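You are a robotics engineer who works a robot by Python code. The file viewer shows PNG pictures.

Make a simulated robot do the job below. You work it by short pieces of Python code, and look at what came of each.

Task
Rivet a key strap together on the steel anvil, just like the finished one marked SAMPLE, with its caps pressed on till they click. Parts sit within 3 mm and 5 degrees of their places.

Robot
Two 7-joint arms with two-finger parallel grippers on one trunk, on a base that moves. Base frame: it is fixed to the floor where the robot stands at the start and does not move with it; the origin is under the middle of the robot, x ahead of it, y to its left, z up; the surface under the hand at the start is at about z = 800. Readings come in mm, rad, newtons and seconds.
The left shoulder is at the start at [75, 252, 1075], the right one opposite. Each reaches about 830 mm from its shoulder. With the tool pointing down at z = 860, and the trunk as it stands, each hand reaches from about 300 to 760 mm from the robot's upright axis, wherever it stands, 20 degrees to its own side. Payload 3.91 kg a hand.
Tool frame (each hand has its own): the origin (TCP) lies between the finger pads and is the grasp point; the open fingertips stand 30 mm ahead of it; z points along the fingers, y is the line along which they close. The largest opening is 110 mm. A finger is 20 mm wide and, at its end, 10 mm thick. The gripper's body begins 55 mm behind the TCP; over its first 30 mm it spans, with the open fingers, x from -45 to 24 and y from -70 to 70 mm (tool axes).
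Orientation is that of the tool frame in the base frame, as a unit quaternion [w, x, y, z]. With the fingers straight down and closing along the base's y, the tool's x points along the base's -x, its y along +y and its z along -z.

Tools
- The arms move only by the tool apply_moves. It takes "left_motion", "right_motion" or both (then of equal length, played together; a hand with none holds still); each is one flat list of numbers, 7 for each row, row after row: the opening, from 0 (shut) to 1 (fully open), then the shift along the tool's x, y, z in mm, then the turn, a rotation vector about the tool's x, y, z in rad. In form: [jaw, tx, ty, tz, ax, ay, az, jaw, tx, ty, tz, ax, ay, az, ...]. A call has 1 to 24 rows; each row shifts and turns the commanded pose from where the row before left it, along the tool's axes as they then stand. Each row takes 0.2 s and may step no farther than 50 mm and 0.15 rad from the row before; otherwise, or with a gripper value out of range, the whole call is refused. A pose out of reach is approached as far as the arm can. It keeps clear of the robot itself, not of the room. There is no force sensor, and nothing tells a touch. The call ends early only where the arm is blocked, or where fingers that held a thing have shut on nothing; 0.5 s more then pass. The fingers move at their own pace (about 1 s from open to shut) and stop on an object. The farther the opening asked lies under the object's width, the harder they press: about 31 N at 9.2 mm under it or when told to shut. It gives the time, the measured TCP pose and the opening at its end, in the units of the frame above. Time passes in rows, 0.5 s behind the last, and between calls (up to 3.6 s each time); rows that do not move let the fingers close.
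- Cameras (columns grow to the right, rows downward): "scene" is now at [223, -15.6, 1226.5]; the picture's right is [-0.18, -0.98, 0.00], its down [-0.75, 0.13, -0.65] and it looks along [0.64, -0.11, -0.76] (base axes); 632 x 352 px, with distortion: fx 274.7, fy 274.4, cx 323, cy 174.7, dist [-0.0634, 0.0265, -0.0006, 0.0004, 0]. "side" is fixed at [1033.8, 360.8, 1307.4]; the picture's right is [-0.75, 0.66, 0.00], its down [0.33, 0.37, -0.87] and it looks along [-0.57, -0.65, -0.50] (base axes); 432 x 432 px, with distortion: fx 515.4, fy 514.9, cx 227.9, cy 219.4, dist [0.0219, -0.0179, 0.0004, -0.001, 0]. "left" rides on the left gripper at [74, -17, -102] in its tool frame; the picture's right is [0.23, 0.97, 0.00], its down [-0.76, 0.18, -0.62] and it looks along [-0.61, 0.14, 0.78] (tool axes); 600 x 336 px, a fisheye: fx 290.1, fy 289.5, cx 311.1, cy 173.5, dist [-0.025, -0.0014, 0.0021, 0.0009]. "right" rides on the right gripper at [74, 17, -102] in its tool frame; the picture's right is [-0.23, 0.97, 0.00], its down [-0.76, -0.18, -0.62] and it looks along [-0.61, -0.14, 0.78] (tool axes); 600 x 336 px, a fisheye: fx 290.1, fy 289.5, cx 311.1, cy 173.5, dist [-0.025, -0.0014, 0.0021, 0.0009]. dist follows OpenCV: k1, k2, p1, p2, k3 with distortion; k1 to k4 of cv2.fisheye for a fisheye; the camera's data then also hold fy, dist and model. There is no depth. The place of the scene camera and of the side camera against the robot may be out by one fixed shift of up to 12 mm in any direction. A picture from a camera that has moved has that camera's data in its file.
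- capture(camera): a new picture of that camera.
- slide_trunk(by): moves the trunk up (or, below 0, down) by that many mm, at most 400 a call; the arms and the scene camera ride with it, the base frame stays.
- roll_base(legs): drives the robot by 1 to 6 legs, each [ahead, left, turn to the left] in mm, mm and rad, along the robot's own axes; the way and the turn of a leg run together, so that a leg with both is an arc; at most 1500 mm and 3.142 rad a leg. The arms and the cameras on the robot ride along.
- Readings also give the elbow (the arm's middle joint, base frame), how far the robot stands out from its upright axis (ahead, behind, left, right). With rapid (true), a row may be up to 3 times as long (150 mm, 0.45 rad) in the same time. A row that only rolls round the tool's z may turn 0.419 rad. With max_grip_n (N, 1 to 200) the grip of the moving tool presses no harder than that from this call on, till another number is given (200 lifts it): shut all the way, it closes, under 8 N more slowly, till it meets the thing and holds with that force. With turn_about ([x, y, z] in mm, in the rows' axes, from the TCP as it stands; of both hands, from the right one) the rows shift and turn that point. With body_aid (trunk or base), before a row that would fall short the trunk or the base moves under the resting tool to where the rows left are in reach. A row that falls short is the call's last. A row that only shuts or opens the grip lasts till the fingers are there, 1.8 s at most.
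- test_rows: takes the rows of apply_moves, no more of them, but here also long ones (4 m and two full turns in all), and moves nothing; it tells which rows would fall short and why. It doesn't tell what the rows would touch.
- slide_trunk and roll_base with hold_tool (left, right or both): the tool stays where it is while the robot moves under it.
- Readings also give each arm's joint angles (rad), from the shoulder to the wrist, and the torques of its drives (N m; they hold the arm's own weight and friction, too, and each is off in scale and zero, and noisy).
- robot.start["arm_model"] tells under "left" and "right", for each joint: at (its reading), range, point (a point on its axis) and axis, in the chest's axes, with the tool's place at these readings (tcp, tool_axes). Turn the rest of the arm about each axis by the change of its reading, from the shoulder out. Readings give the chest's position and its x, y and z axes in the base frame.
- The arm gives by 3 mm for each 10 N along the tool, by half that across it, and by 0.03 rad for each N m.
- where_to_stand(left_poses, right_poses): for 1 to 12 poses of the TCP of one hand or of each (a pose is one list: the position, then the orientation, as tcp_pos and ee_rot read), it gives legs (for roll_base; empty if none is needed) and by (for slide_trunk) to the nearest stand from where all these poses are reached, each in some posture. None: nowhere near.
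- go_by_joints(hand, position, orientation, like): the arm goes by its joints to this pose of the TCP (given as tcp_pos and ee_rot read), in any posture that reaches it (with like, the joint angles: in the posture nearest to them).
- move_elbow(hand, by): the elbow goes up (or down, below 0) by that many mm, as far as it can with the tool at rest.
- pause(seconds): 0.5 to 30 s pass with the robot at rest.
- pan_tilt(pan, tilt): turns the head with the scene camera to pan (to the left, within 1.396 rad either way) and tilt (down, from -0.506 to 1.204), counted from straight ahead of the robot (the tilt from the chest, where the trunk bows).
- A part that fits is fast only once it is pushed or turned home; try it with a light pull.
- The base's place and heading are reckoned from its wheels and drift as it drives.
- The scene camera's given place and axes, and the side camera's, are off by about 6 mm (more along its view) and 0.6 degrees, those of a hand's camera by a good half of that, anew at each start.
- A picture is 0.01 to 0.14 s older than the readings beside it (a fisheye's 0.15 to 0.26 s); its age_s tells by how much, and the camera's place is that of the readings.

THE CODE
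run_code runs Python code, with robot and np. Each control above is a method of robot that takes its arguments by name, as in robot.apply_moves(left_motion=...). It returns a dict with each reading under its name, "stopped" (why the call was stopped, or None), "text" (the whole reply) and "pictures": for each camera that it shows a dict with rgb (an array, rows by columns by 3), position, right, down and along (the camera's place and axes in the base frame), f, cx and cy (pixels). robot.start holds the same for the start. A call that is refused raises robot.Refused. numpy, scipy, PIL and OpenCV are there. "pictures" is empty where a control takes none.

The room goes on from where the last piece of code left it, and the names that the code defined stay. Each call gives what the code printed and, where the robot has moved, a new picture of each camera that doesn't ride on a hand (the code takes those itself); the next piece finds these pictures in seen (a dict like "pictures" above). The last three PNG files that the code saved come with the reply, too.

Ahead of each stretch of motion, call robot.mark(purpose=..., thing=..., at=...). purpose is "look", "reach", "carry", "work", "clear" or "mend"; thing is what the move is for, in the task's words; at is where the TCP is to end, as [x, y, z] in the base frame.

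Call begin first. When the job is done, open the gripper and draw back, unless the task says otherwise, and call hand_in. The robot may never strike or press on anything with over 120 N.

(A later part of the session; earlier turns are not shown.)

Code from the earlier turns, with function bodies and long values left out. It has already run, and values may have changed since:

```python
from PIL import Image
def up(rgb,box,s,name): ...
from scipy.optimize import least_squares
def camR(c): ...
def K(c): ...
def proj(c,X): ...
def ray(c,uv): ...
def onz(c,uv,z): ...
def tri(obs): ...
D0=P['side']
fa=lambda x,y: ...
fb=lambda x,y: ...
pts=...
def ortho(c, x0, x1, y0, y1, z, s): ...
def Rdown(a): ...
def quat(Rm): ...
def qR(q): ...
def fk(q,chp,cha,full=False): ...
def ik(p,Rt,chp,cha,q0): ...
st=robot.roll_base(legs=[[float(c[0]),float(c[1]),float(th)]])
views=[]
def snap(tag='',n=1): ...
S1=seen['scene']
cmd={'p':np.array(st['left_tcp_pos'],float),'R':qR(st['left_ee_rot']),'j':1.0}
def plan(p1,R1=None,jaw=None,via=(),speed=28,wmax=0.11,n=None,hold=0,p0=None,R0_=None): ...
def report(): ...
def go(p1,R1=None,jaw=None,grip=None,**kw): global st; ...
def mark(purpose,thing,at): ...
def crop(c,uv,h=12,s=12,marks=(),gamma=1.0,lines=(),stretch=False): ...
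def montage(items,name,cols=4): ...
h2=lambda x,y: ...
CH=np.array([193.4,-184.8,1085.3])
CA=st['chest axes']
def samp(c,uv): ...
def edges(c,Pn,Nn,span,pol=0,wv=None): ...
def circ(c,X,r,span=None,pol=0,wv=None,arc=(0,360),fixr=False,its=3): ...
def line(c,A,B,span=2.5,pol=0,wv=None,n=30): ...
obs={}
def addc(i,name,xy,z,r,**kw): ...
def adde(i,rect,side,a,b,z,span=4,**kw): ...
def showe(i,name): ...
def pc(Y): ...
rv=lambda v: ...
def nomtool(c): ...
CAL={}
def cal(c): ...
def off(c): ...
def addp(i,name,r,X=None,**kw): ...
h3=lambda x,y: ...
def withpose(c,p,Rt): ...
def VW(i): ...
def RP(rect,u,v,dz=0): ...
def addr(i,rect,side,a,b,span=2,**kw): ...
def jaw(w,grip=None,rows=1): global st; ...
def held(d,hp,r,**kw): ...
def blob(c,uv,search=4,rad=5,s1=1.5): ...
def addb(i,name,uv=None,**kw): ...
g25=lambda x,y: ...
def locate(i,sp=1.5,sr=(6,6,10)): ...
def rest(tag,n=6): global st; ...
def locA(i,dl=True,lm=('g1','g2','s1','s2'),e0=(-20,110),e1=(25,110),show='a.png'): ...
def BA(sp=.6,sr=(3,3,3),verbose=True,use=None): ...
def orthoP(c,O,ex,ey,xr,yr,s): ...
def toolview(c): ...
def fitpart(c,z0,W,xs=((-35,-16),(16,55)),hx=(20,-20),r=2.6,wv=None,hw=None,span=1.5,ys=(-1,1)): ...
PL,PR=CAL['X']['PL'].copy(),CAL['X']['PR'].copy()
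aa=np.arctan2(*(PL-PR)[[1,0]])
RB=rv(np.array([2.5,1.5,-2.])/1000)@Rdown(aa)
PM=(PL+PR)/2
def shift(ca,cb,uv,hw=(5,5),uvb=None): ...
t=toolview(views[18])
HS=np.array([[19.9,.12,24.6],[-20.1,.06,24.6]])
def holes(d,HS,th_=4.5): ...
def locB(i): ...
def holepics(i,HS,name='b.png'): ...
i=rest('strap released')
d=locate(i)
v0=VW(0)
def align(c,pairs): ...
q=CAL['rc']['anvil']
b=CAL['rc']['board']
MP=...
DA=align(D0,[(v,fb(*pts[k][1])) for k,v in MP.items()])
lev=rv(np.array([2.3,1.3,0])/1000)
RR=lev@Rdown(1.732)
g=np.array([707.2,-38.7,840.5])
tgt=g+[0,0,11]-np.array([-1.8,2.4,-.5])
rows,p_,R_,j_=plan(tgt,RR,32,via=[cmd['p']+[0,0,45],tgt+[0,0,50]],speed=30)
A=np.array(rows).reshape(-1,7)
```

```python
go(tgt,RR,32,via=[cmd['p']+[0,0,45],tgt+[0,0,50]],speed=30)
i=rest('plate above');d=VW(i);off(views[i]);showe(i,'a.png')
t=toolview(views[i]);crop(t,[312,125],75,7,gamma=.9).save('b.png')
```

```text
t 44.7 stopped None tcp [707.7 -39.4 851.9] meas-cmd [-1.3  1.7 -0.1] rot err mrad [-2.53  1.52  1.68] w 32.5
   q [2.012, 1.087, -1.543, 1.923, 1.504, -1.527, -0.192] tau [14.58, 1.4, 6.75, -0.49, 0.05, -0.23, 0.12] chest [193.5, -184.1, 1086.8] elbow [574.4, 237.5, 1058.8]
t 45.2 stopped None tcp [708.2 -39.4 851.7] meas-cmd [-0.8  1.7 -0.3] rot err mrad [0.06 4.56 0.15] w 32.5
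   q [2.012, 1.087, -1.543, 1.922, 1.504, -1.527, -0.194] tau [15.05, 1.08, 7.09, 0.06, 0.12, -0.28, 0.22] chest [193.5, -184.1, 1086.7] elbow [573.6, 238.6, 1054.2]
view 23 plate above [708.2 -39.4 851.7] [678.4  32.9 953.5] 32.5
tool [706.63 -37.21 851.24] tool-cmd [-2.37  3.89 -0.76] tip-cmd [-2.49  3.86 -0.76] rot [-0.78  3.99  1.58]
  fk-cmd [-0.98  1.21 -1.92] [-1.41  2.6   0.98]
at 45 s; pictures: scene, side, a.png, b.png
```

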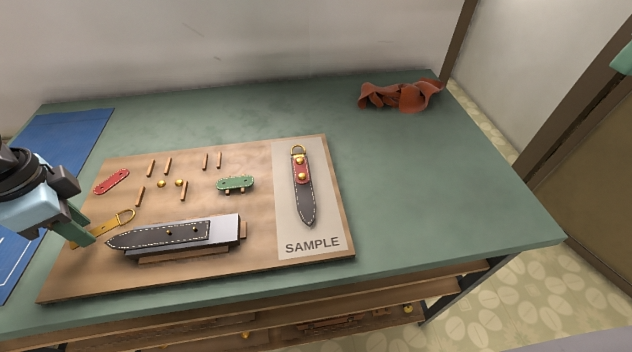

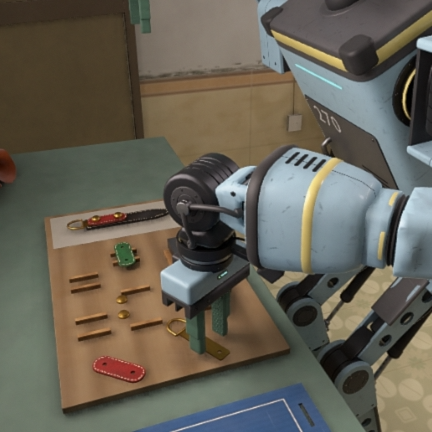

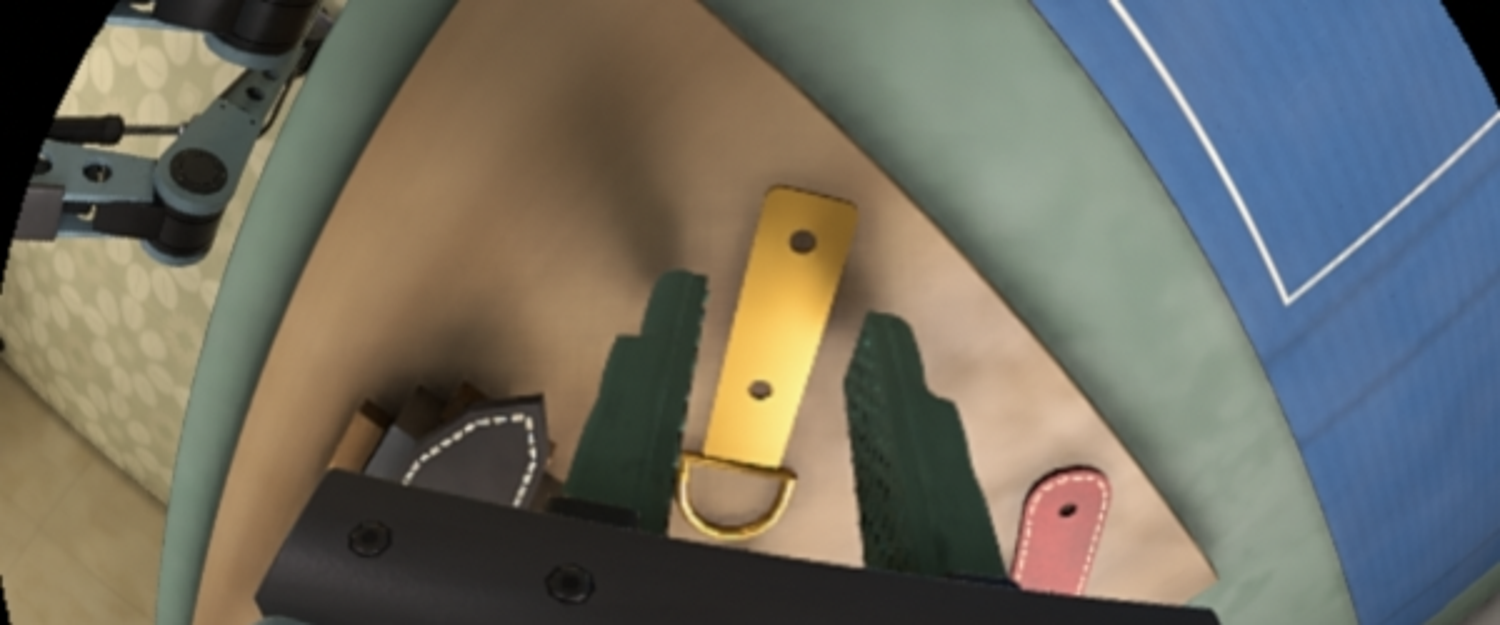

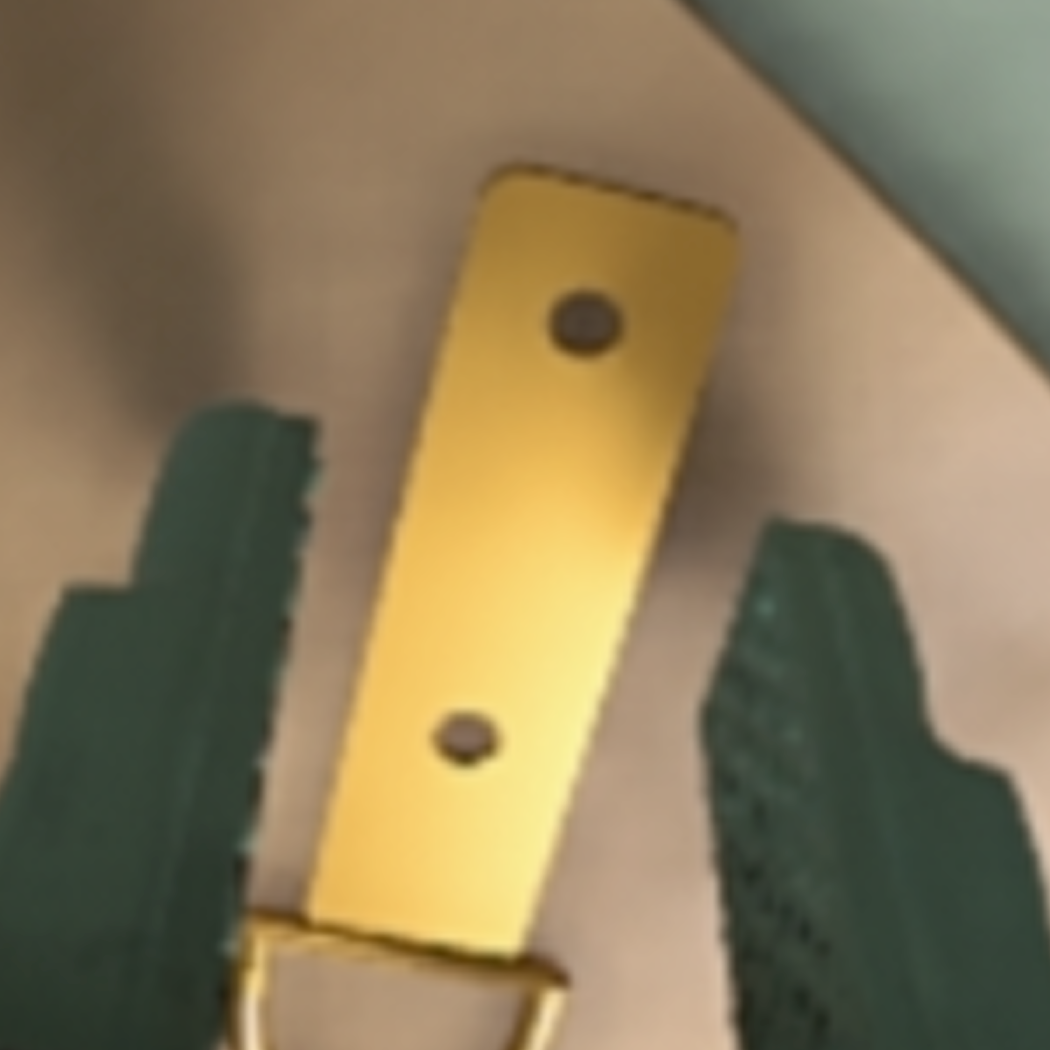

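```python
def fitH(c,z0,uvs,r=2.6,span=1.2,**kw):
    t=toolview(c);it=[];H=[]
    for uv in uvs:
        X,rr,E,e=circ(t,onz(t,uv,z0),r,span=span,**kw);uv=proj(t,X)[0];H.append(uv);it.append((crop(t,uv,9,14,[uv],.8,[proj(t,E)],True),'h'));print('hole',X,round(rr,2),round(e,2))
    P_=np.array([onz(t,u,z0) for u in H]);k=40/np.linalg.norm(P_[0]-P_[1]);z=CAL['tm'][2]+(z0-CAL['tm'][2])*k;P_=np.array([onz(t,u,z) for u in H]);print('z from spacing',z,P_.tolist());return P_,H,it
Ph,H,it=fitH(views[i],39.3,[g25(803,241),g25(760,389)],wv=[1,.5,-.5]);z=Ph[0,2]
for sg in(-1,1):
    A,B,E=line(t,[-38,sg*10,z],[26,sg*10,z],2,wv=np.array([-1,-.5,.5])*sg,n=60);print(A,B)
addr(i,'board',0,130,230,3);addr(i,'board',3,640,840,4);d=locate(i);print([d['p']+d['Rt']@p for p in Ph])
montage(it,'b.png',2);showe(i,'a.png')
rh1=onz(d,blob(d,g25(1068,510)),814);print(rh1)
```

```text
hole [17.76  0.9  39.3 ] 2.83 0.03
hole [-22.47   0.61  39.3 ] 2.8 0.07
z from spacing 38.484856807428585 [[18.08635723141272, 0.7891958786037279, 38.484856807428585], [-21.912669574544083, 0.5101715492900318, 38.484856807428585]]
[-38.    -9.6   38.48] [26.   -9.32 38.48]
[-38.    10.79  38.48] [26.   10.89 38.48]
edge 23 board 0 [ 0.04 -0.01  0.  ] [ 0.11 -0.04  0.  ] 29
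edge 23 board 3 [0.12 0.3  0.  ] [0.08 0.21 0.  ] 30
loc 23 [-0.18 -0.26  0.06 -0.07  0.12  0.64] {'prior': 0.2, ('board', 0, 0): 0.2, ('board', 3, 1): 0.5}
  p [706.45 -37.47 851.3 ] p-cmd [-2.55  3.63 -0.7 ] rot [-0.85  4.11  2.22]
[array([704.07, -19.44, 812.86]), array([710.31, -58.95, 812.77])]
[807.98 -61.61 814.  ]
at 45 s; pictures: b.png, a.png
```

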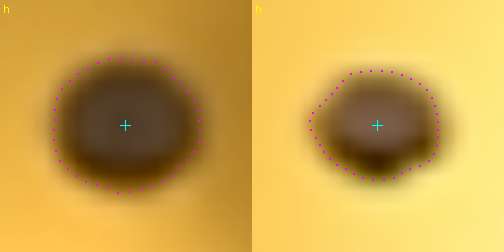

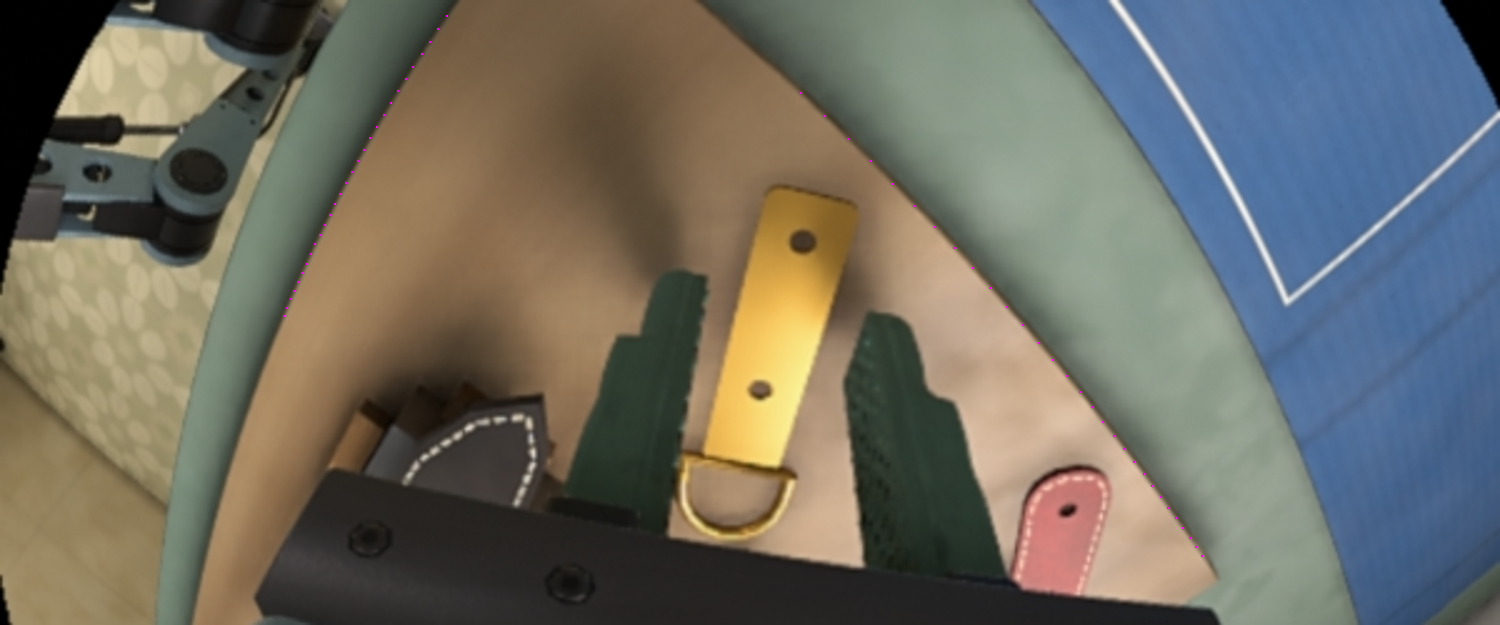

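```python
def taus(n=1): return np.array(st['left_joint torques'])
def Jz(q):
    p,Rt,ps,ax=fk(q,CH,CA,True);return np.cross(ax,p+Rt[:,2]*30-ps)/1000
print(Jz(st['left_joint angles']).T)
R1=rv(np.array([-1.5,-4.5,0])/1000)@cmd['R']@rv([0,0,.005]);lat=cmd['R']@[-6,.65,0];lat[2]=0
go(cmd['p']+lat+[0,0,-11.2],R1,27,via=[cmd['p']+lat+[0,0,-5]],n=5)
i=rest('plate around');off(views[i]);t=toolview(views[i])
Ph,H,it=fitH(views[i],28.5,[blob(t,proj(t,[x,0,28.5])[0],5,8) for x in(24,-16)],2.8,wv=[1,.5,-.5])
addr(i,'board',0,130,225,3);addr(i,'board',3,640,830,4);d=locate(i)
crop(t,[312,125],75,6,gamma=.9).save('b.png')
```

```text
[[ 0.24  0.09  0.17 -0.28 -0.21  0.08  0.  ]
 [-0.09  0.43 -0.17 -0.15 -0.08 -0.21 -0.  ]
 [ 0.41  0.01  0.33  0.02  0.   -0.   -0.  ]]
t 46.5 stopped None tcp [709.4 -44.5 841.1] meas-cmd [-1.2   2.42  0.3 ] rot err mrad [-3.4   0.16 -0.5 ] w 27.2
   q [2.032, 1.07, -1.59, 1.909, 1.497, -1.492, -0.195] tau [14.32, 0.5, 5.93, -0.58, 0.09, 0.03, 0.19] chest [193.3, -184.9, 1084.6] elbow [575.4, 231.6, 1056.3]
t 47.0 stopped None tcp [709.4 -44.5 841.1] meas-cmd [-1.2   2.42  0.3 ] rot err mrad [-3.61  2.98 -3.32] w 27.2
   q [2.032, 1.07, -1.59, 1.909, 1.497, -1.492, -0.195] tau [14.22, 0.53, 6.14, -0.19, 0.0, 0.12, 0.22] chest [193.3, -184.9, 1084.6] elbow [575.4, 231.6, 1056.3]
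view 24 plate around [709.4 -44.5 841.1] [682.2  27.3 944.1] 27.2
tool [710.55 -43.26 842.19] tool-cmd [-0.06  3.65  1.39] tip-cmd [-0.13  3.6   1.39] rot [-1.75  2.47 -0.44]
  fk-cmd [0.18 1.61 1.7 ] [-2.27  0.36 -1.57]
hole [23.93 -0.7  28.5 ] 2.78 0.05
hole [-15.92  -0.64  28.5 ] 2.67 0.08
z from spacing 28.980718366855896 [[23.744447844969315, -0.6390128293224819, 28.980718366855896], [-16.255501759831205, -0.5755178419735714, 28.980718366855896]]
edge 24 board 0 [ 2.18 -0.85  0.  ] [ 2.02 -0.79  0.  ] 29
edge 24 board 3 [0.1  0.25 0.  ] [0.15 0.38 0.  ] 30
loc 24 [-1.74  0.46  0.67 -0.05  2.4  -0.99] {'prior': 1.3, ('board', 0, 0): 0.5, ('board', 3, 1): 0.7}
  p [708.81 -42.8  842.86] p-cmd [-1.8   4.12  2.06] rot [-1.8   4.88 -1.43]
at 47 s; pictures: scene, side, b.png
```

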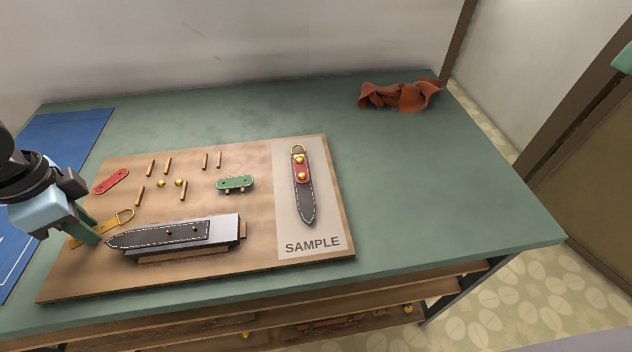

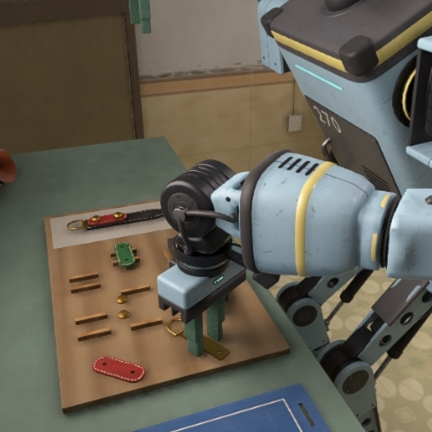

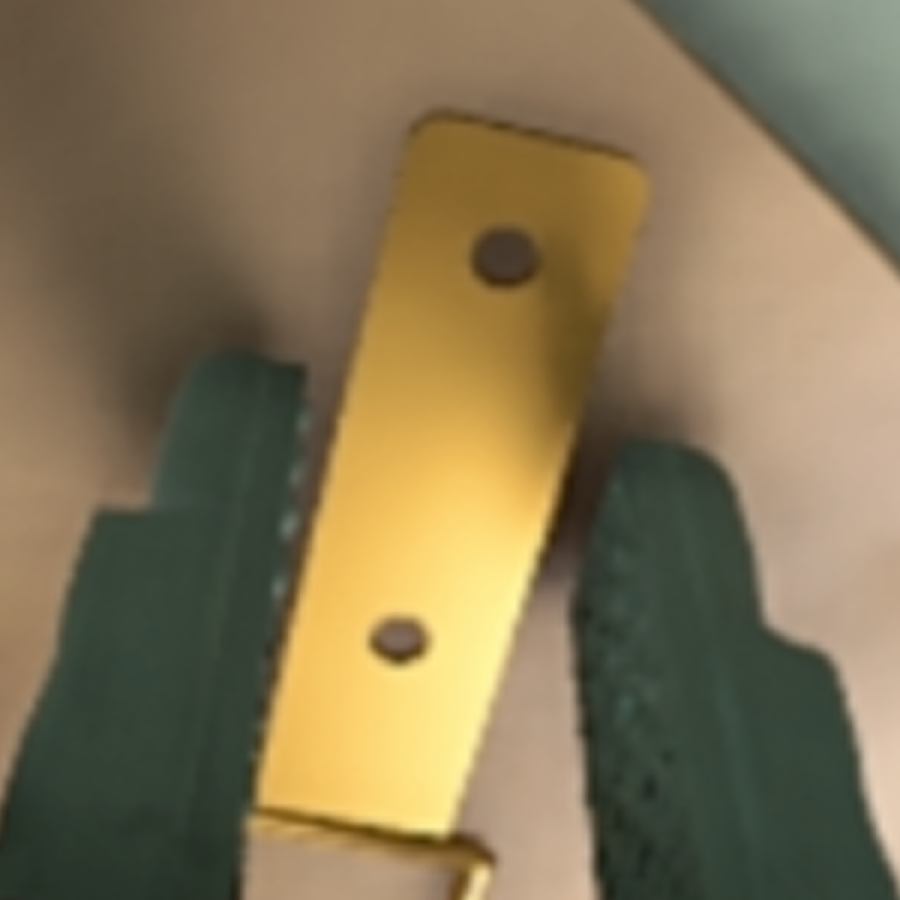

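```python
jaw(0,20)
i=rest('plate gripped');off(views[i]);t=toolview(views[i]);iP=i
Ph,H,it=fitH(views[i],29,[blob(t,proj(t,[x,0,29])[0],5,8) for x in(24,-16)],2.8,wv=[1,.5,-.5])
crop(t,[312,125],75,6,gamma=.9).save('b.png')
```

```text
t 47.8 stopped None tcp [708.4 -46.  842.6] meas-cmd [-2.2   0.92  1.8 ] rot err mrad [-2.32  4.5  -3.32] w 19.0
   q [2.032, 1.068, -1.59, 1.909, 1.499, -1.494, -0.194] tau [12.93, 0.57, 6.17, -0.76, -0.29, 0.2, 0.17] chest [193.0, -184.9, 1084.6] elbow [576.1, 231.1, 1058.1]
t 48.3 stopped None tcp [708.6 -46.1 842.6] meas-cmd [-2.    0.82  1.8 ] rot err mrad [-2.32  4.5  -3.32] w 19.0
   q [2.032, 1.068, -1.59, 1.908, 1.497, -1.494, -0.195] tau [13.6, 0.52, 5.66, -0.82, -0.09, 0.1, 0.19] chest [193.0, -184.9, 1084.6] elbow [576.1, 231.1, 1058.1]
view 25 plate gripped [708.6 -46.1 842.6] [680.8  26.1 944.5] 19.0
tool [709.04 -44.43 842.54] tool-cmd [-1.56  2.48  1.74] tip-cmd [-1.66  2.44  1.74] rot [-1.38  3.34 -0.71]
  fk-cmd [0.15 1.27 1.66] [-0.46  1.06 -2.57]
hole [24.13 -0.08 29.  ] 2.85 0.04
hole [-15.82  -0.01  29.  ] 2.66 0.06
z from spacing 29.186133214854564 [[24.05519365219478, -0.05284656255896181, 29.186133214854564], [-15.944742776234165, 0.018467683166420557, 29.186133214854564]]
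at 48 s; pictures: scene, side, b.png
```

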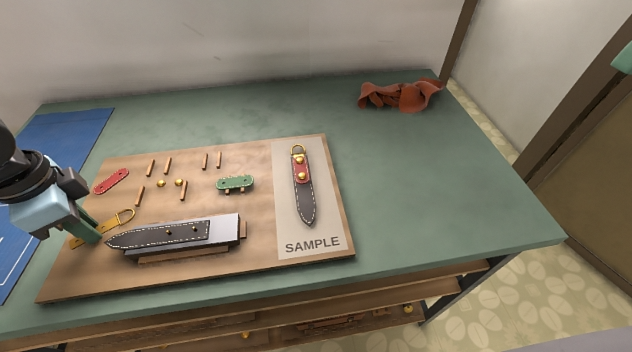

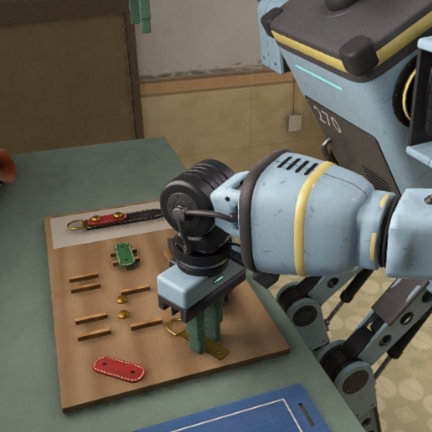

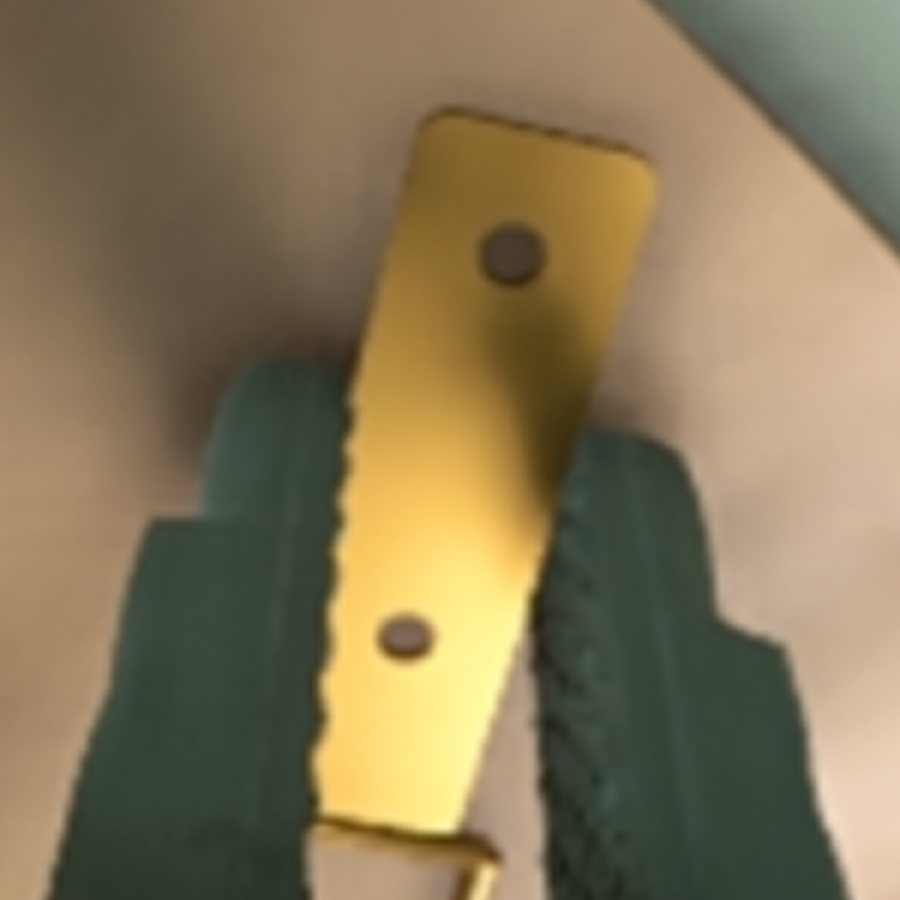

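```python
HP=Ph.copy();biasA=np.array([-1.9,2.2,-0.3])
tgt=PM+[0,0,14+3+30.5]-Rdown(aa)[:,0]*4.05-biasA
RB=rv([0,0,.004])@RB
mark('carry','ring plate',tgt-[0,0,12])
go(tgt,RB,via=[cmd['p']+[0,0,62],tgt+[0,0,26]],speed=22)
i=rest('plate hover');t=toolview(views[i]);d=locB(i)
for x in(24,-16):print(shift(views[iP],views[i],proj(t,[x,0,29.2])[0],(7,7)))
Ph,H,it=fitH(views[i],29.2,[blob(t,proj(t,[x,0,29])[0],5,8) for x in(24,-16)],2.8,wv=[1,.5,-.5])
m,yaw=holes(d,Ph,1.3)
montage(it,'c.png',2);showe(i,'a.png');crop(t,[312,135],85,6,gamma=.9).save('b.png')
```

```text
t 51.8 stopped None tcp [ 617.6 -186.8  876.9] meas-cmd [-0.57  1.06  0.19] rot err mrad [-0.32  2.4   0.71] w 19.0
   q [2.086, 0.705, -1.555, 2.021, 1.548, -1.58, -0.25] tau [17.25, 0.17, 7.01, -0.49, 0.23, -0.37, 0.13] chest [193.6, -184.9, 1084.5] elbow [629.3, 121.0, 1065.6]
t 52.3 stopped None tcp [ 617.6 -187.   877.1] meas-cmd [-0.57  0.86  0.39] rot err mrad [-0.32  2.4  -0.94] w 19.0
   q [2.086, 0.705, -1.555, 2.021, 1.548, -1.58, -0.251] tau [16.33, 0.85, 7.11, -0.34, 0.06, -0.28, 0.18] chest [193.6, -185.0, 1084.5] elbow [629.3, 121.0, 1065.6]
view 26 plate hover [ 617.6 -187.   877.1] [ 629.8 -110.3  978.6] 19.0
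edge 26 board 0 [ 0.65 -0.26  0.  ] [ 0.91 -0.36  0.  ] 29
edge 26 anvil 0 [ 0.85 -0.33  0.  ] [ 0.73 -0.29  0.  ] 28
loc 26 [-1.24 -0.8   0.42 -0.56 -1.38  0.63] {'prior': 1.1, 'g1': 0.1, 'r2': 0.3, 'r3': 0.3, ('board', 0, 0): 0.8, ('anvil', 0, 1): 1.1}
  p [ 616.8  -185.7   876.72] p-cmd [-1.37  2.16  0.  ] rot [ 1.66  1.28 -1.67]
edge 26 board 1 [ 0.46 -0.18  0.  ] [ 1.06 -0.41  0.  ] 30
loc 26 [-1.14 -1.06  0.48  0.5   0.79  1.44] {'prior': 1.1, 'g1': 0.3, 'r2': 0.2, 'r3': 0.9, ('board', 0, 0): 0.8, ('anvil', 0, 1): 1.2, ('board', 1, 2): 1.0}
  p [ 616.9  -185.96  876.77] p-cmd [-1.27  1.9   0.06] rot [ 2.71  3.46 -0.86]
(array([-0.19, -0.47]), 0.42)
(array([ 0.01, -0.07]), 0.22)
hole [23.99 -0.   29.2 ] 2.72 0.05
hole [-15.95   0.04  29.2 ] 2.7 0.06
z from spacing 29.401697554641387 [[23.9076438775313, 0.02505636599350325, 29.401697554641387], [-16.092337180470807, 0.0639839843666401, 29.401697554641387]]
hole-post [array([ 0.44, -0.22, 17.33]), array([ 0.48, -0.35, 17.16])] yaw mrad 2.1
at 52 s; pictures: scene, side, c.png, a.png, b.png
```

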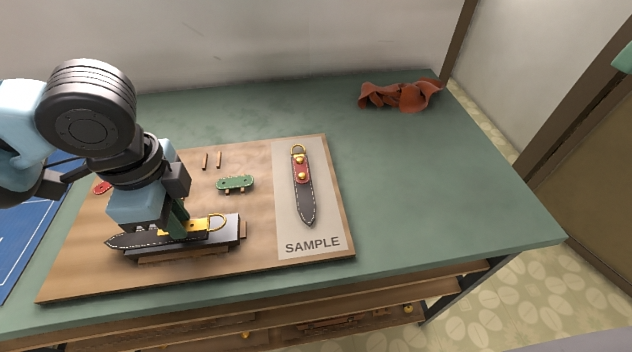

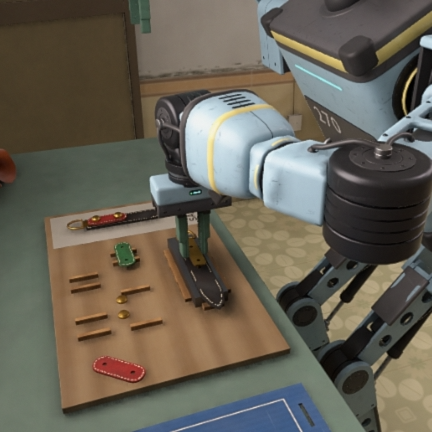

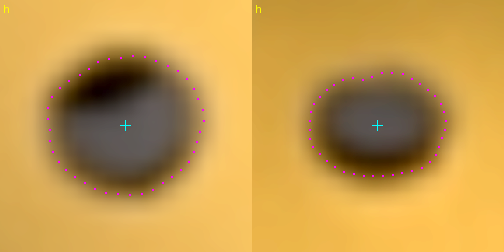

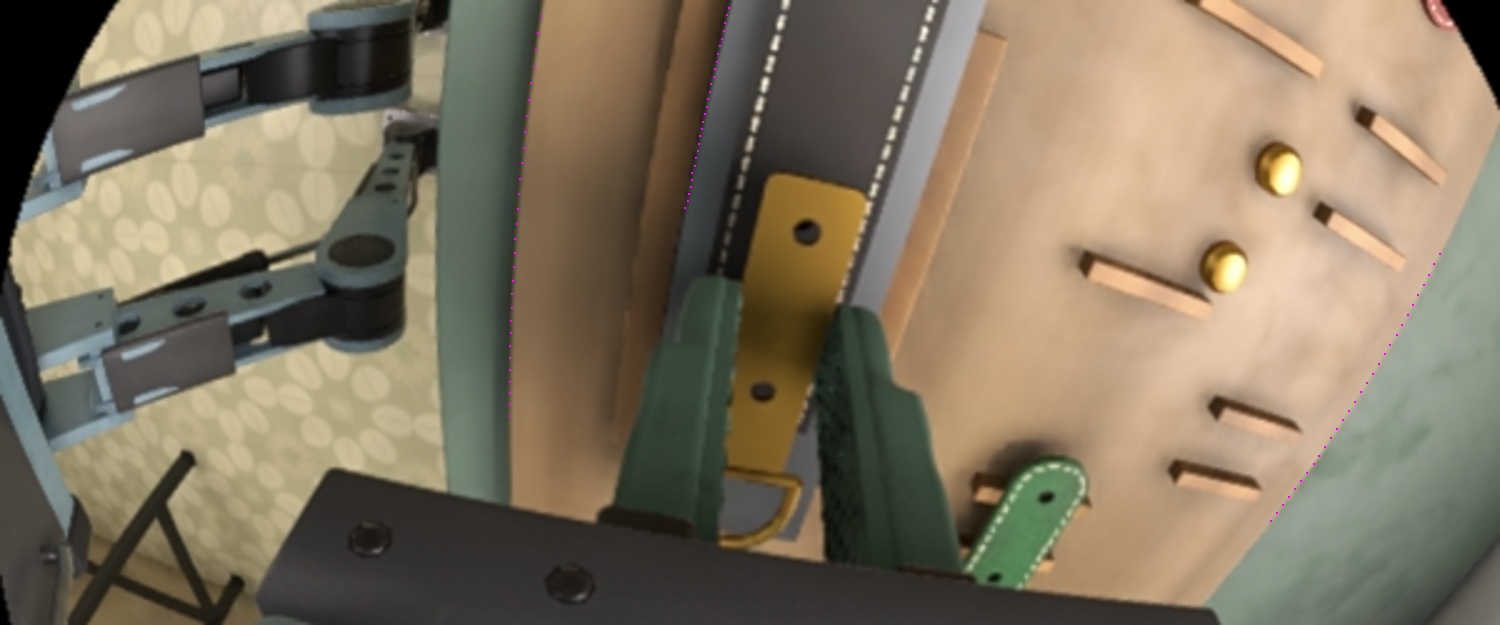

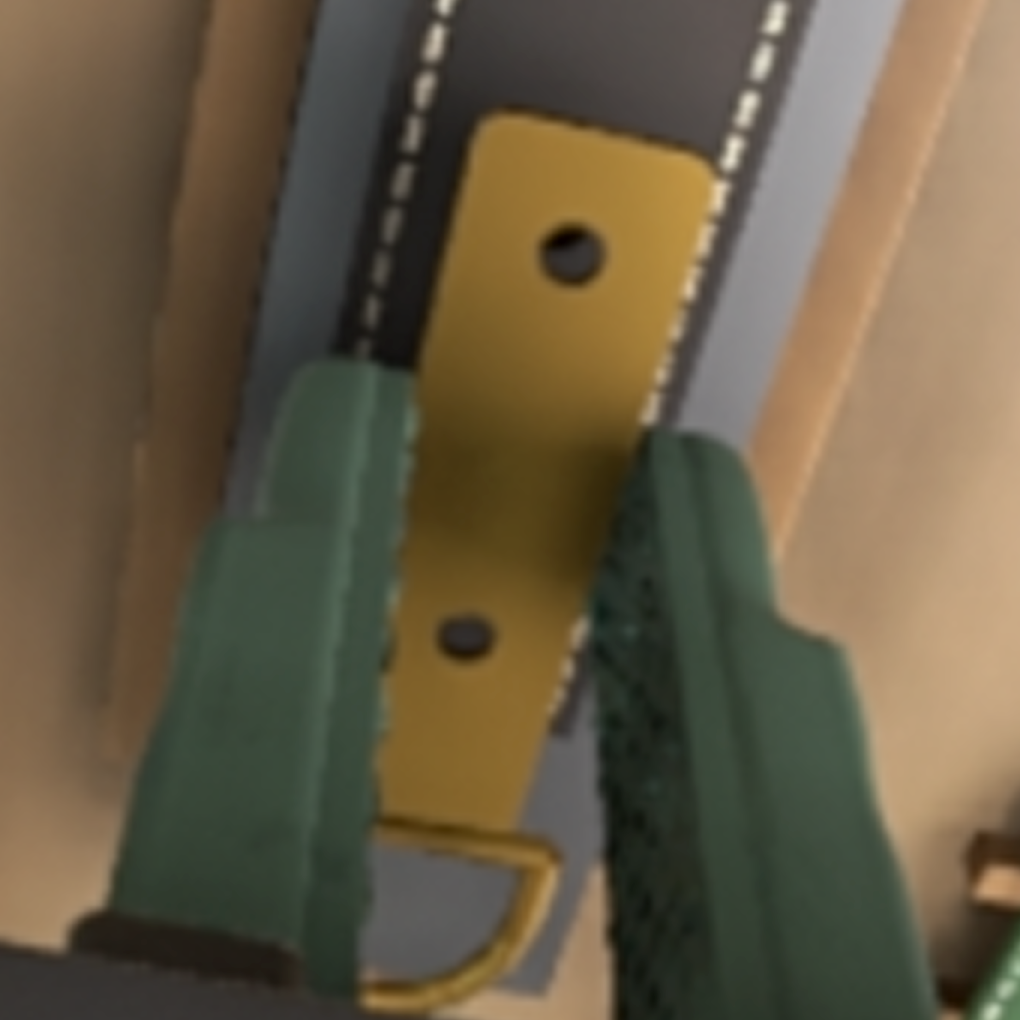

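```python
d22=VW(22)
for P_ in(PL,PR):
    X,rr,E,e=circ(d22,P_+[0,0,10.3],2.3,span=1.2,wv=[-1,0,1],arc=(140,360));print(X-P_,rr)
    X,rr,E,e=circ(d22,P_+[0,0,4.3],2.6,span=1.2,wv=[0,0,1],arc=(-10,150),fixr=True);print(' strap hole',X-P_,rr)
go(cmd['p']+[-.45,.15,-4.6],n=4)
i=rest('plate tips');d=locB(i);m,yaw=holes(d,Ph,1.3);holepics(i,Ph)
```

```text
[-0.3  -0.06 10.3 ] 2.4421109788211988
 strap hole [-0.62  0.05  4.3 ] 2.5994950355931574
[-0.66 -1.33 10.3 ] 1.835437461108144
 strap hole [-0.49 -0.03  4.3 ] 2.5997258737772353
t 53.3 stopped None tcp [ 617.  -185.5  871.4] meas-cmd [-0.72  2.21 -0.71] rot err mrad [-0.32  2.4  -0.94] w 19.0
   q [2.077, 0.707, -1.559, 2.023, 1.539, -1.573, -0.251] tau [16.09, 0.9, 6.68, 0.1, -0.03, -0.2, 0.22] chest [193.5, -185.0, 1084.5] elbow [626.9, 120.4, 1062.5]
t 53.8 stopped None tcp [ 616.9 -185.5  871.3] meas-cmd [-0.82  2.21 -0.81] rot err mrad [-0.32  2.4  -0.94] w 19.0
   q [2.077, 0.707, -1.559, 2.023, 1.539, -1.573, -0.25] tau [16.75, 0.7, 6.56, -0.46, 0.14, -0.32, 0.23] chest [193.6, -185.0, 1084.5] elbow [626.9, 120.4, 1062.5]
view 27 plate tips [ 616.9 -185.5  871.3] [ 628.8 -109.4  973.7] 19.0
edge 27 board 0 [ 0.84 -0.33  0.  ] [ 0.51 -0.2   0.  ] 29
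edge 27 anvil 0 [ 0.58 -0.23  0.  ] [ 0.4  -0.16  0.  ] 28
loc 27 [-0.94 -0.67  0.67 -2.53 -0.46 -2.1 ] {'prior': 1.0, 'g1': 0.2, 'r2': 0.2, 'r3': 0.2, ('board', 0, 0): 1.0, ('anvil', 0, 1): 1.1}
  p [ 616.11 -184.71  872.09] p-cmd [-1.61  3.   -0.02] rot [-0.55  3.29 -2.83]
edge 27 board 1 [ 0.55 -0.21  0.  ] [ 0.86 -0.33  0.  ] 30
loc 27 [-0.86 -0.93  0.74 -1.21  1.46 -1.33] {'prior': 1.0, 'g1': 0.4, 'r2': 0.2, 'r3': 0.6, ('board', 0, 0): 1.1, ('anvil', 0, 1): 1.2, ('board', 1, 2): 0.8}
  p [ 616.19 -184.97  872.17] p-cmd [-1.53  2.74  0.05] rot [ 0.76  5.22 -2.06]
hole-post [array([-0.3 ,  0.7 , 12.67]), array([-0.3 ,  0.59, 12.6 ])] yaw mrad 0.9
at 54 s; pictures: scene, side, b.png
```

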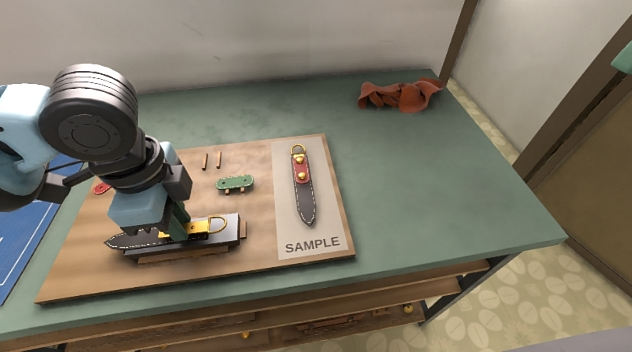

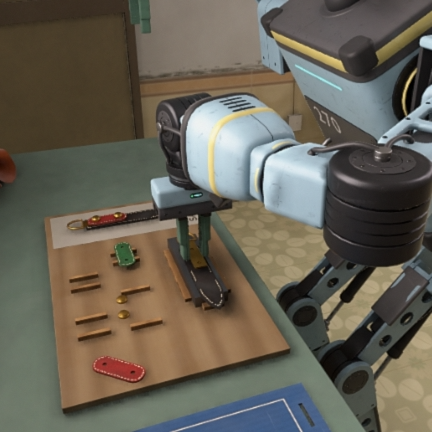

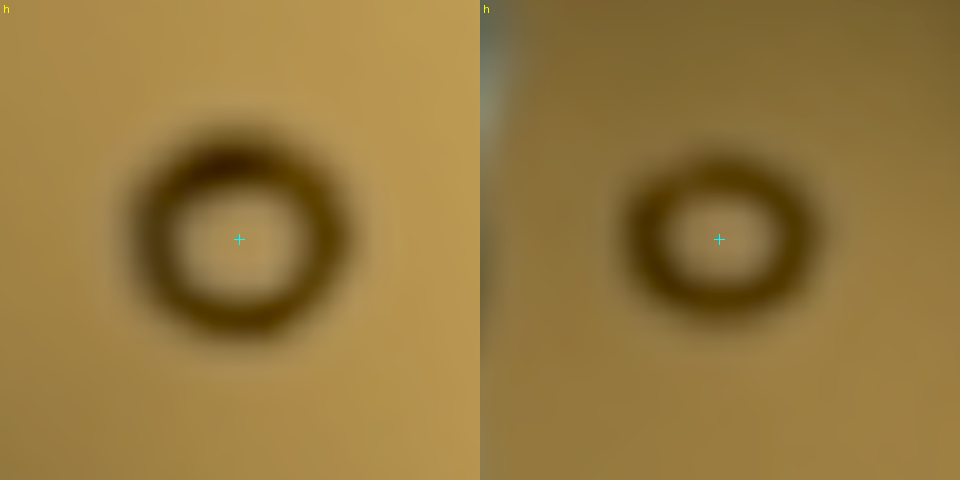

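```python
go(cmd['p']+[0,-.25,-7.4],n=4)
i=rest('plate down');d=locB(i);m,yaw=holes(d,Ph,1.3);holepics(i,Ph);t=toolview(views[i]);crop(t,[312,135],85,6,gamma=.9).save('a.png')
```

```text
t 55.0 stopped None tcp [ 617.6 -186.3  864.1] meas-cmd [-0.12  1.66 -0.61] rot err mrad [-0.32  2.4  -0.94] w 19.0
   q [2.063, 0.705, -1.567, 2.023, 1.522, -1.562, -0.25] tau [16.42, 0.5, 6.77, -0.38, 0.03, -0.25, 0.16] chest [193.6, -185.0, 1084.5] elbow [624.2, 120.6, 1059.4]
t 55.6 stopped None tcp [ 617.6 -186.3  864.2] meas-cmd [-0.12  1.66 -0.51] rot err mrad [-0.32  2.4  -0.94] w 19.0
   q [2.063, 0.705, -1.567, 2.023, 1.522, -1.562, -0.25] tau [17.05, 0.81, 6.76, -0.21, 0.13, -0.31, 0.19] chest [193.6, -185.0, 1084.5] elbow [624.2, 120.6, 1059.4]
view 28 plate down [ 617.6 -186.3  864.2] [ 629.1 -110.2  966.4] 19.0
edge 28 board 0 [ 1.44 -0.56  0.  ] [ 1.47 -0.57  0.  ] 29
edge 28 anvil 0 [ 1.48 -0.58  0.  ] [ 1.37 -0.53  0.  ] 28
loc 28 [-1.7  -0.31  0.04 -0.82  1.55  0.29] {'prior': 1.2, 'g1': 0.1, 'r2': 0.2, 'r3': 0.2, ('board', 0, 0): 1.0, ('anvil', 0, 1): 1.0}
  p [ 615.89 -185.16  864.15] p-cmd [-1.83  2.8  -0.56] rot [ 0.95  2.58 -0.99]
edge 28 board 1 [ 0.42 -0.16  0.  ] [ 0.97 -0.38  0.  ] 30
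loc 28 [-1.64 -0.55  0.1   0.16  3.39  1.09] {'prior': 1.3, 'g1': 0.3, 'r2': 0.2, 'r3': 0.7, ('board', 0, 0): 1.0, ('anvil', 0, 1): 1.1, ('board', 1, 2): 0.9}
  p [ 615.95 -185.4   864.21] p-cmd [-1.77  2.56 -0.5 ] rot [ 1.93  4.42 -0.19]
hole-post [array([-0.55,  0.32,  4.74]), array([-0.49,  0.19,  4.62])] yaw mrad 2.8
at 56 s; pictures: scene, side, b.png, a.png
```

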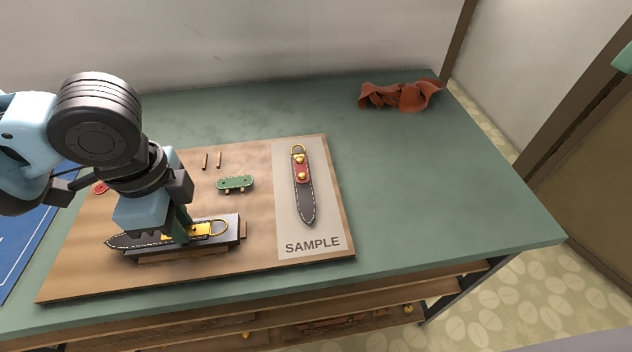

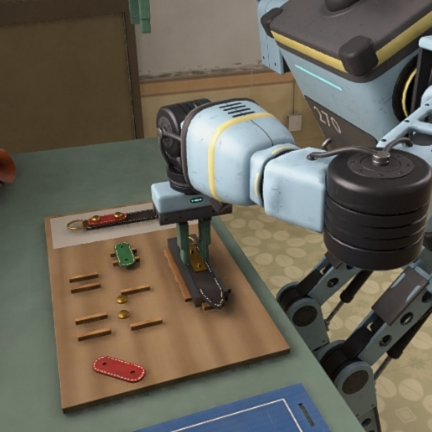

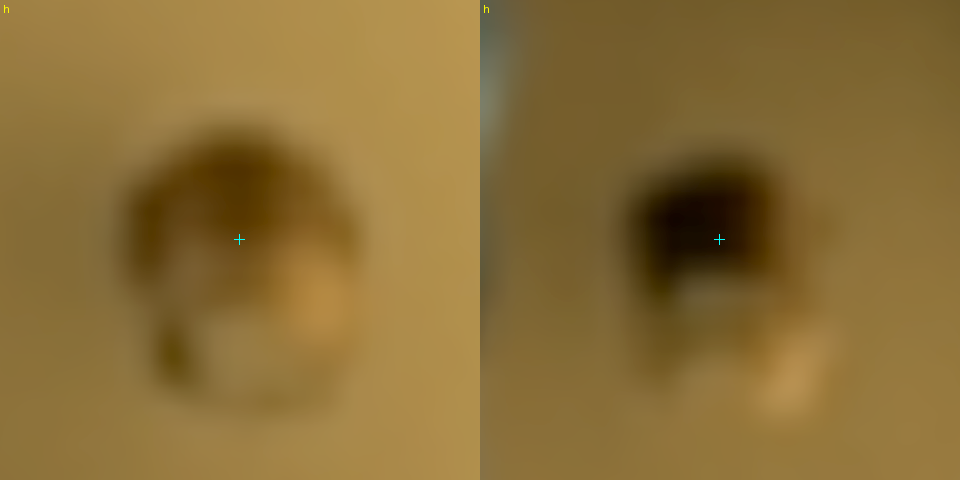

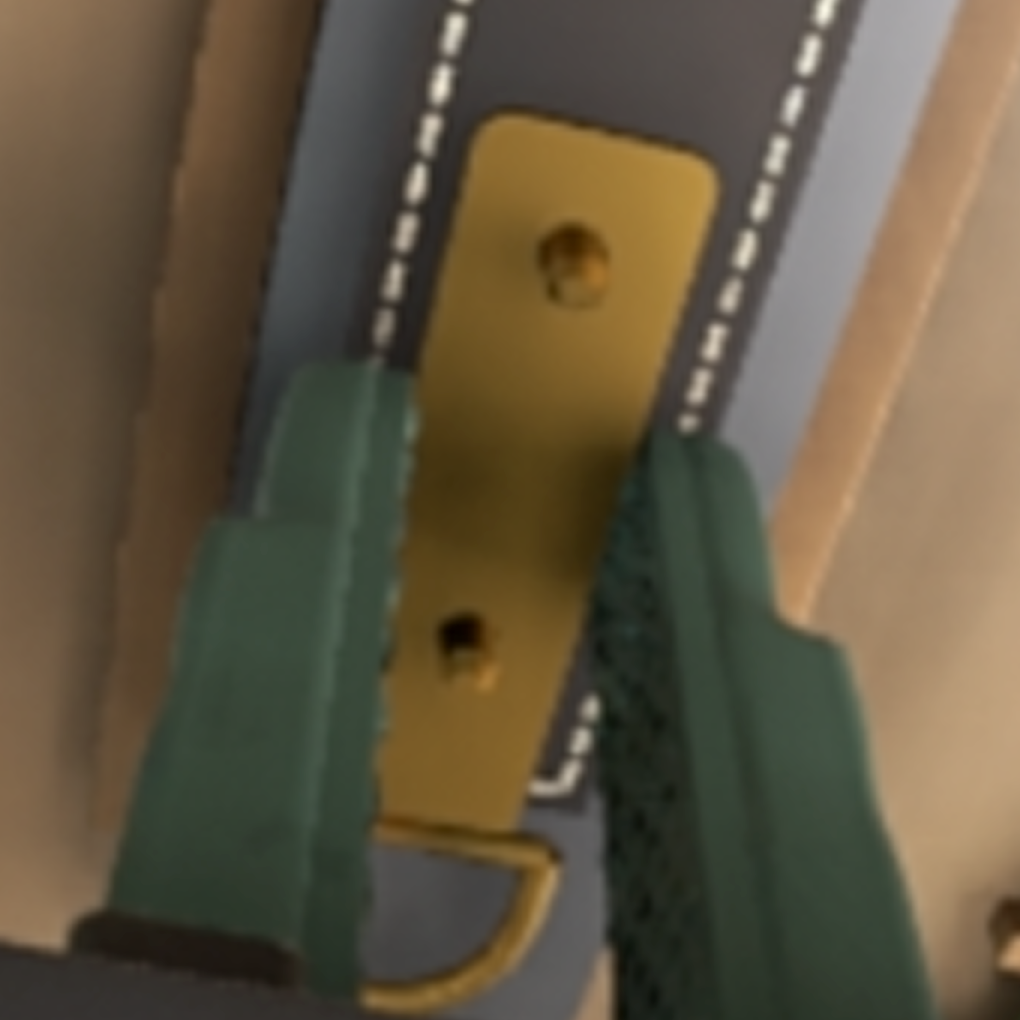

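```python
mark('clear','ring plate',cmd['p']+[0,0,30])
jaw(32)
c=snap('plate released',4);crop(c,[312,135],85,5,gamma=.9).save('c.png')
RT=rv(np.array([1.5,-1.5,0])/1000)@Rdown(2.081);g=np.array([818.0,-78.9,841.5]);tgt=g+[0,0,11]-np.array([-2.0,3.0,-.5])
mark('reach','red tab',g)
go(tgt,RT,40,via=[cmd['p']+[0,0,42],tgt+[0,0,45]],speed=32,wmax=.13)
i=rest('tab above');d=VW(i);off(views[i]);showe(i,'a.png');t=toolview(views[i])
Ph,H,it=fitH(views[i],38.3,[blob(t,proj(t,[x,0,38.3])[0],6,8,2.5) for x in(20,-20)],2.7,span=1.8,wv=[1,-.5,-.5])
montage(it,'b.png',2)
for sg in(-1,1):
    A,B,E=line(t,[-18,sg*14,Ph[0,2]],[18,sg*14,Ph[0,2]],2,wv=np.array([-1,1,0])*sg,n=60);print(A,B)
```

```text
t 56.1 stopped None tcp [ 617.6 -186.3  864.2] meas-cmd [-0.12  1.66 -0.51] rot err mrad [-0.32  2.4  -0.94] w 32.1
   q [2.063, 0.705, -1.567, 2.023, 1.522, -1.562, -0.25] tau [16.57, 0.73, 6.67, -0.28, 0.11, -0.3, 0.15] chest [193.6, -185.0, 1084.5] elbow [624.2, 120.6, 1059.4]
view 29 plate released [ 617.6 -186.3  864.2] [ 629.1 -110.3  966.5] 32.1
t 59.4 stopped None tcp [819.  -79.5 852. ] meas-cmd [-1.   2.4 -1. ] rot err mrad [ 1.95 -0.52 -2.75] w 41.3
   q [2.053, 0.803, -1.553, 1.379, 1.525, -1.531, -0.106] tau [18.87, 0.99, 6.84, -0.27, 0.09, -0.28, 0.12] chest [192.3, -185.2, 1084.9] elbow [617.1, 151.6, 1057.4]
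t 59.9 stopped None tcp [818.9 -79.5 852.1] meas-cmd [-1.1  2.4 -0.9] rot err mrad [ 1.95 -0.52 -2.75] w 41.3
   q [2.053, 0.803, -1.553, 1.381, 1.525, -1.531, -0.106] tau [19.54, 1.34, 7.01, -0.17, 0.08, -0.34, 0.18] chest [192.3, -185.2, 1084.9] elbow [617.1, 151.6, 1057.4]
view 30 tab above [818.9 -79.5 852.1] [767.3 -22.8 954.6] 41.3
tool [818.18 -78.98 852.5 ] tool-cmd [-1.82  2.92 -0.5 ] tip-cmd [-1.82  2.98 -0.5 ] rot [ 1.86 -0.2  -4.79]
  fk-cmd [-0.07  1.47  2.78] [ 0.66 -4.44 -2.84]
hole [18.51 -0.44 38.3 ] 2.69 0.05
hole [-21.45  -0.63  38.3 ] 2.65 0.05
z from spacing 38.437638913155254 [[18.45521184530824, -0.4263299985618332, 38.437638913155254], [-21.544343918875754, -0.6148470214950521, 38.437638913155254]]
[-18.   -14.37  38.44] [ 18.   -13.96  38.44]
[-18.    13.18  38.44] [18.   13.52 38.44]
at 60 s; pictures: scene, side, c.png, a.png, b.png
```

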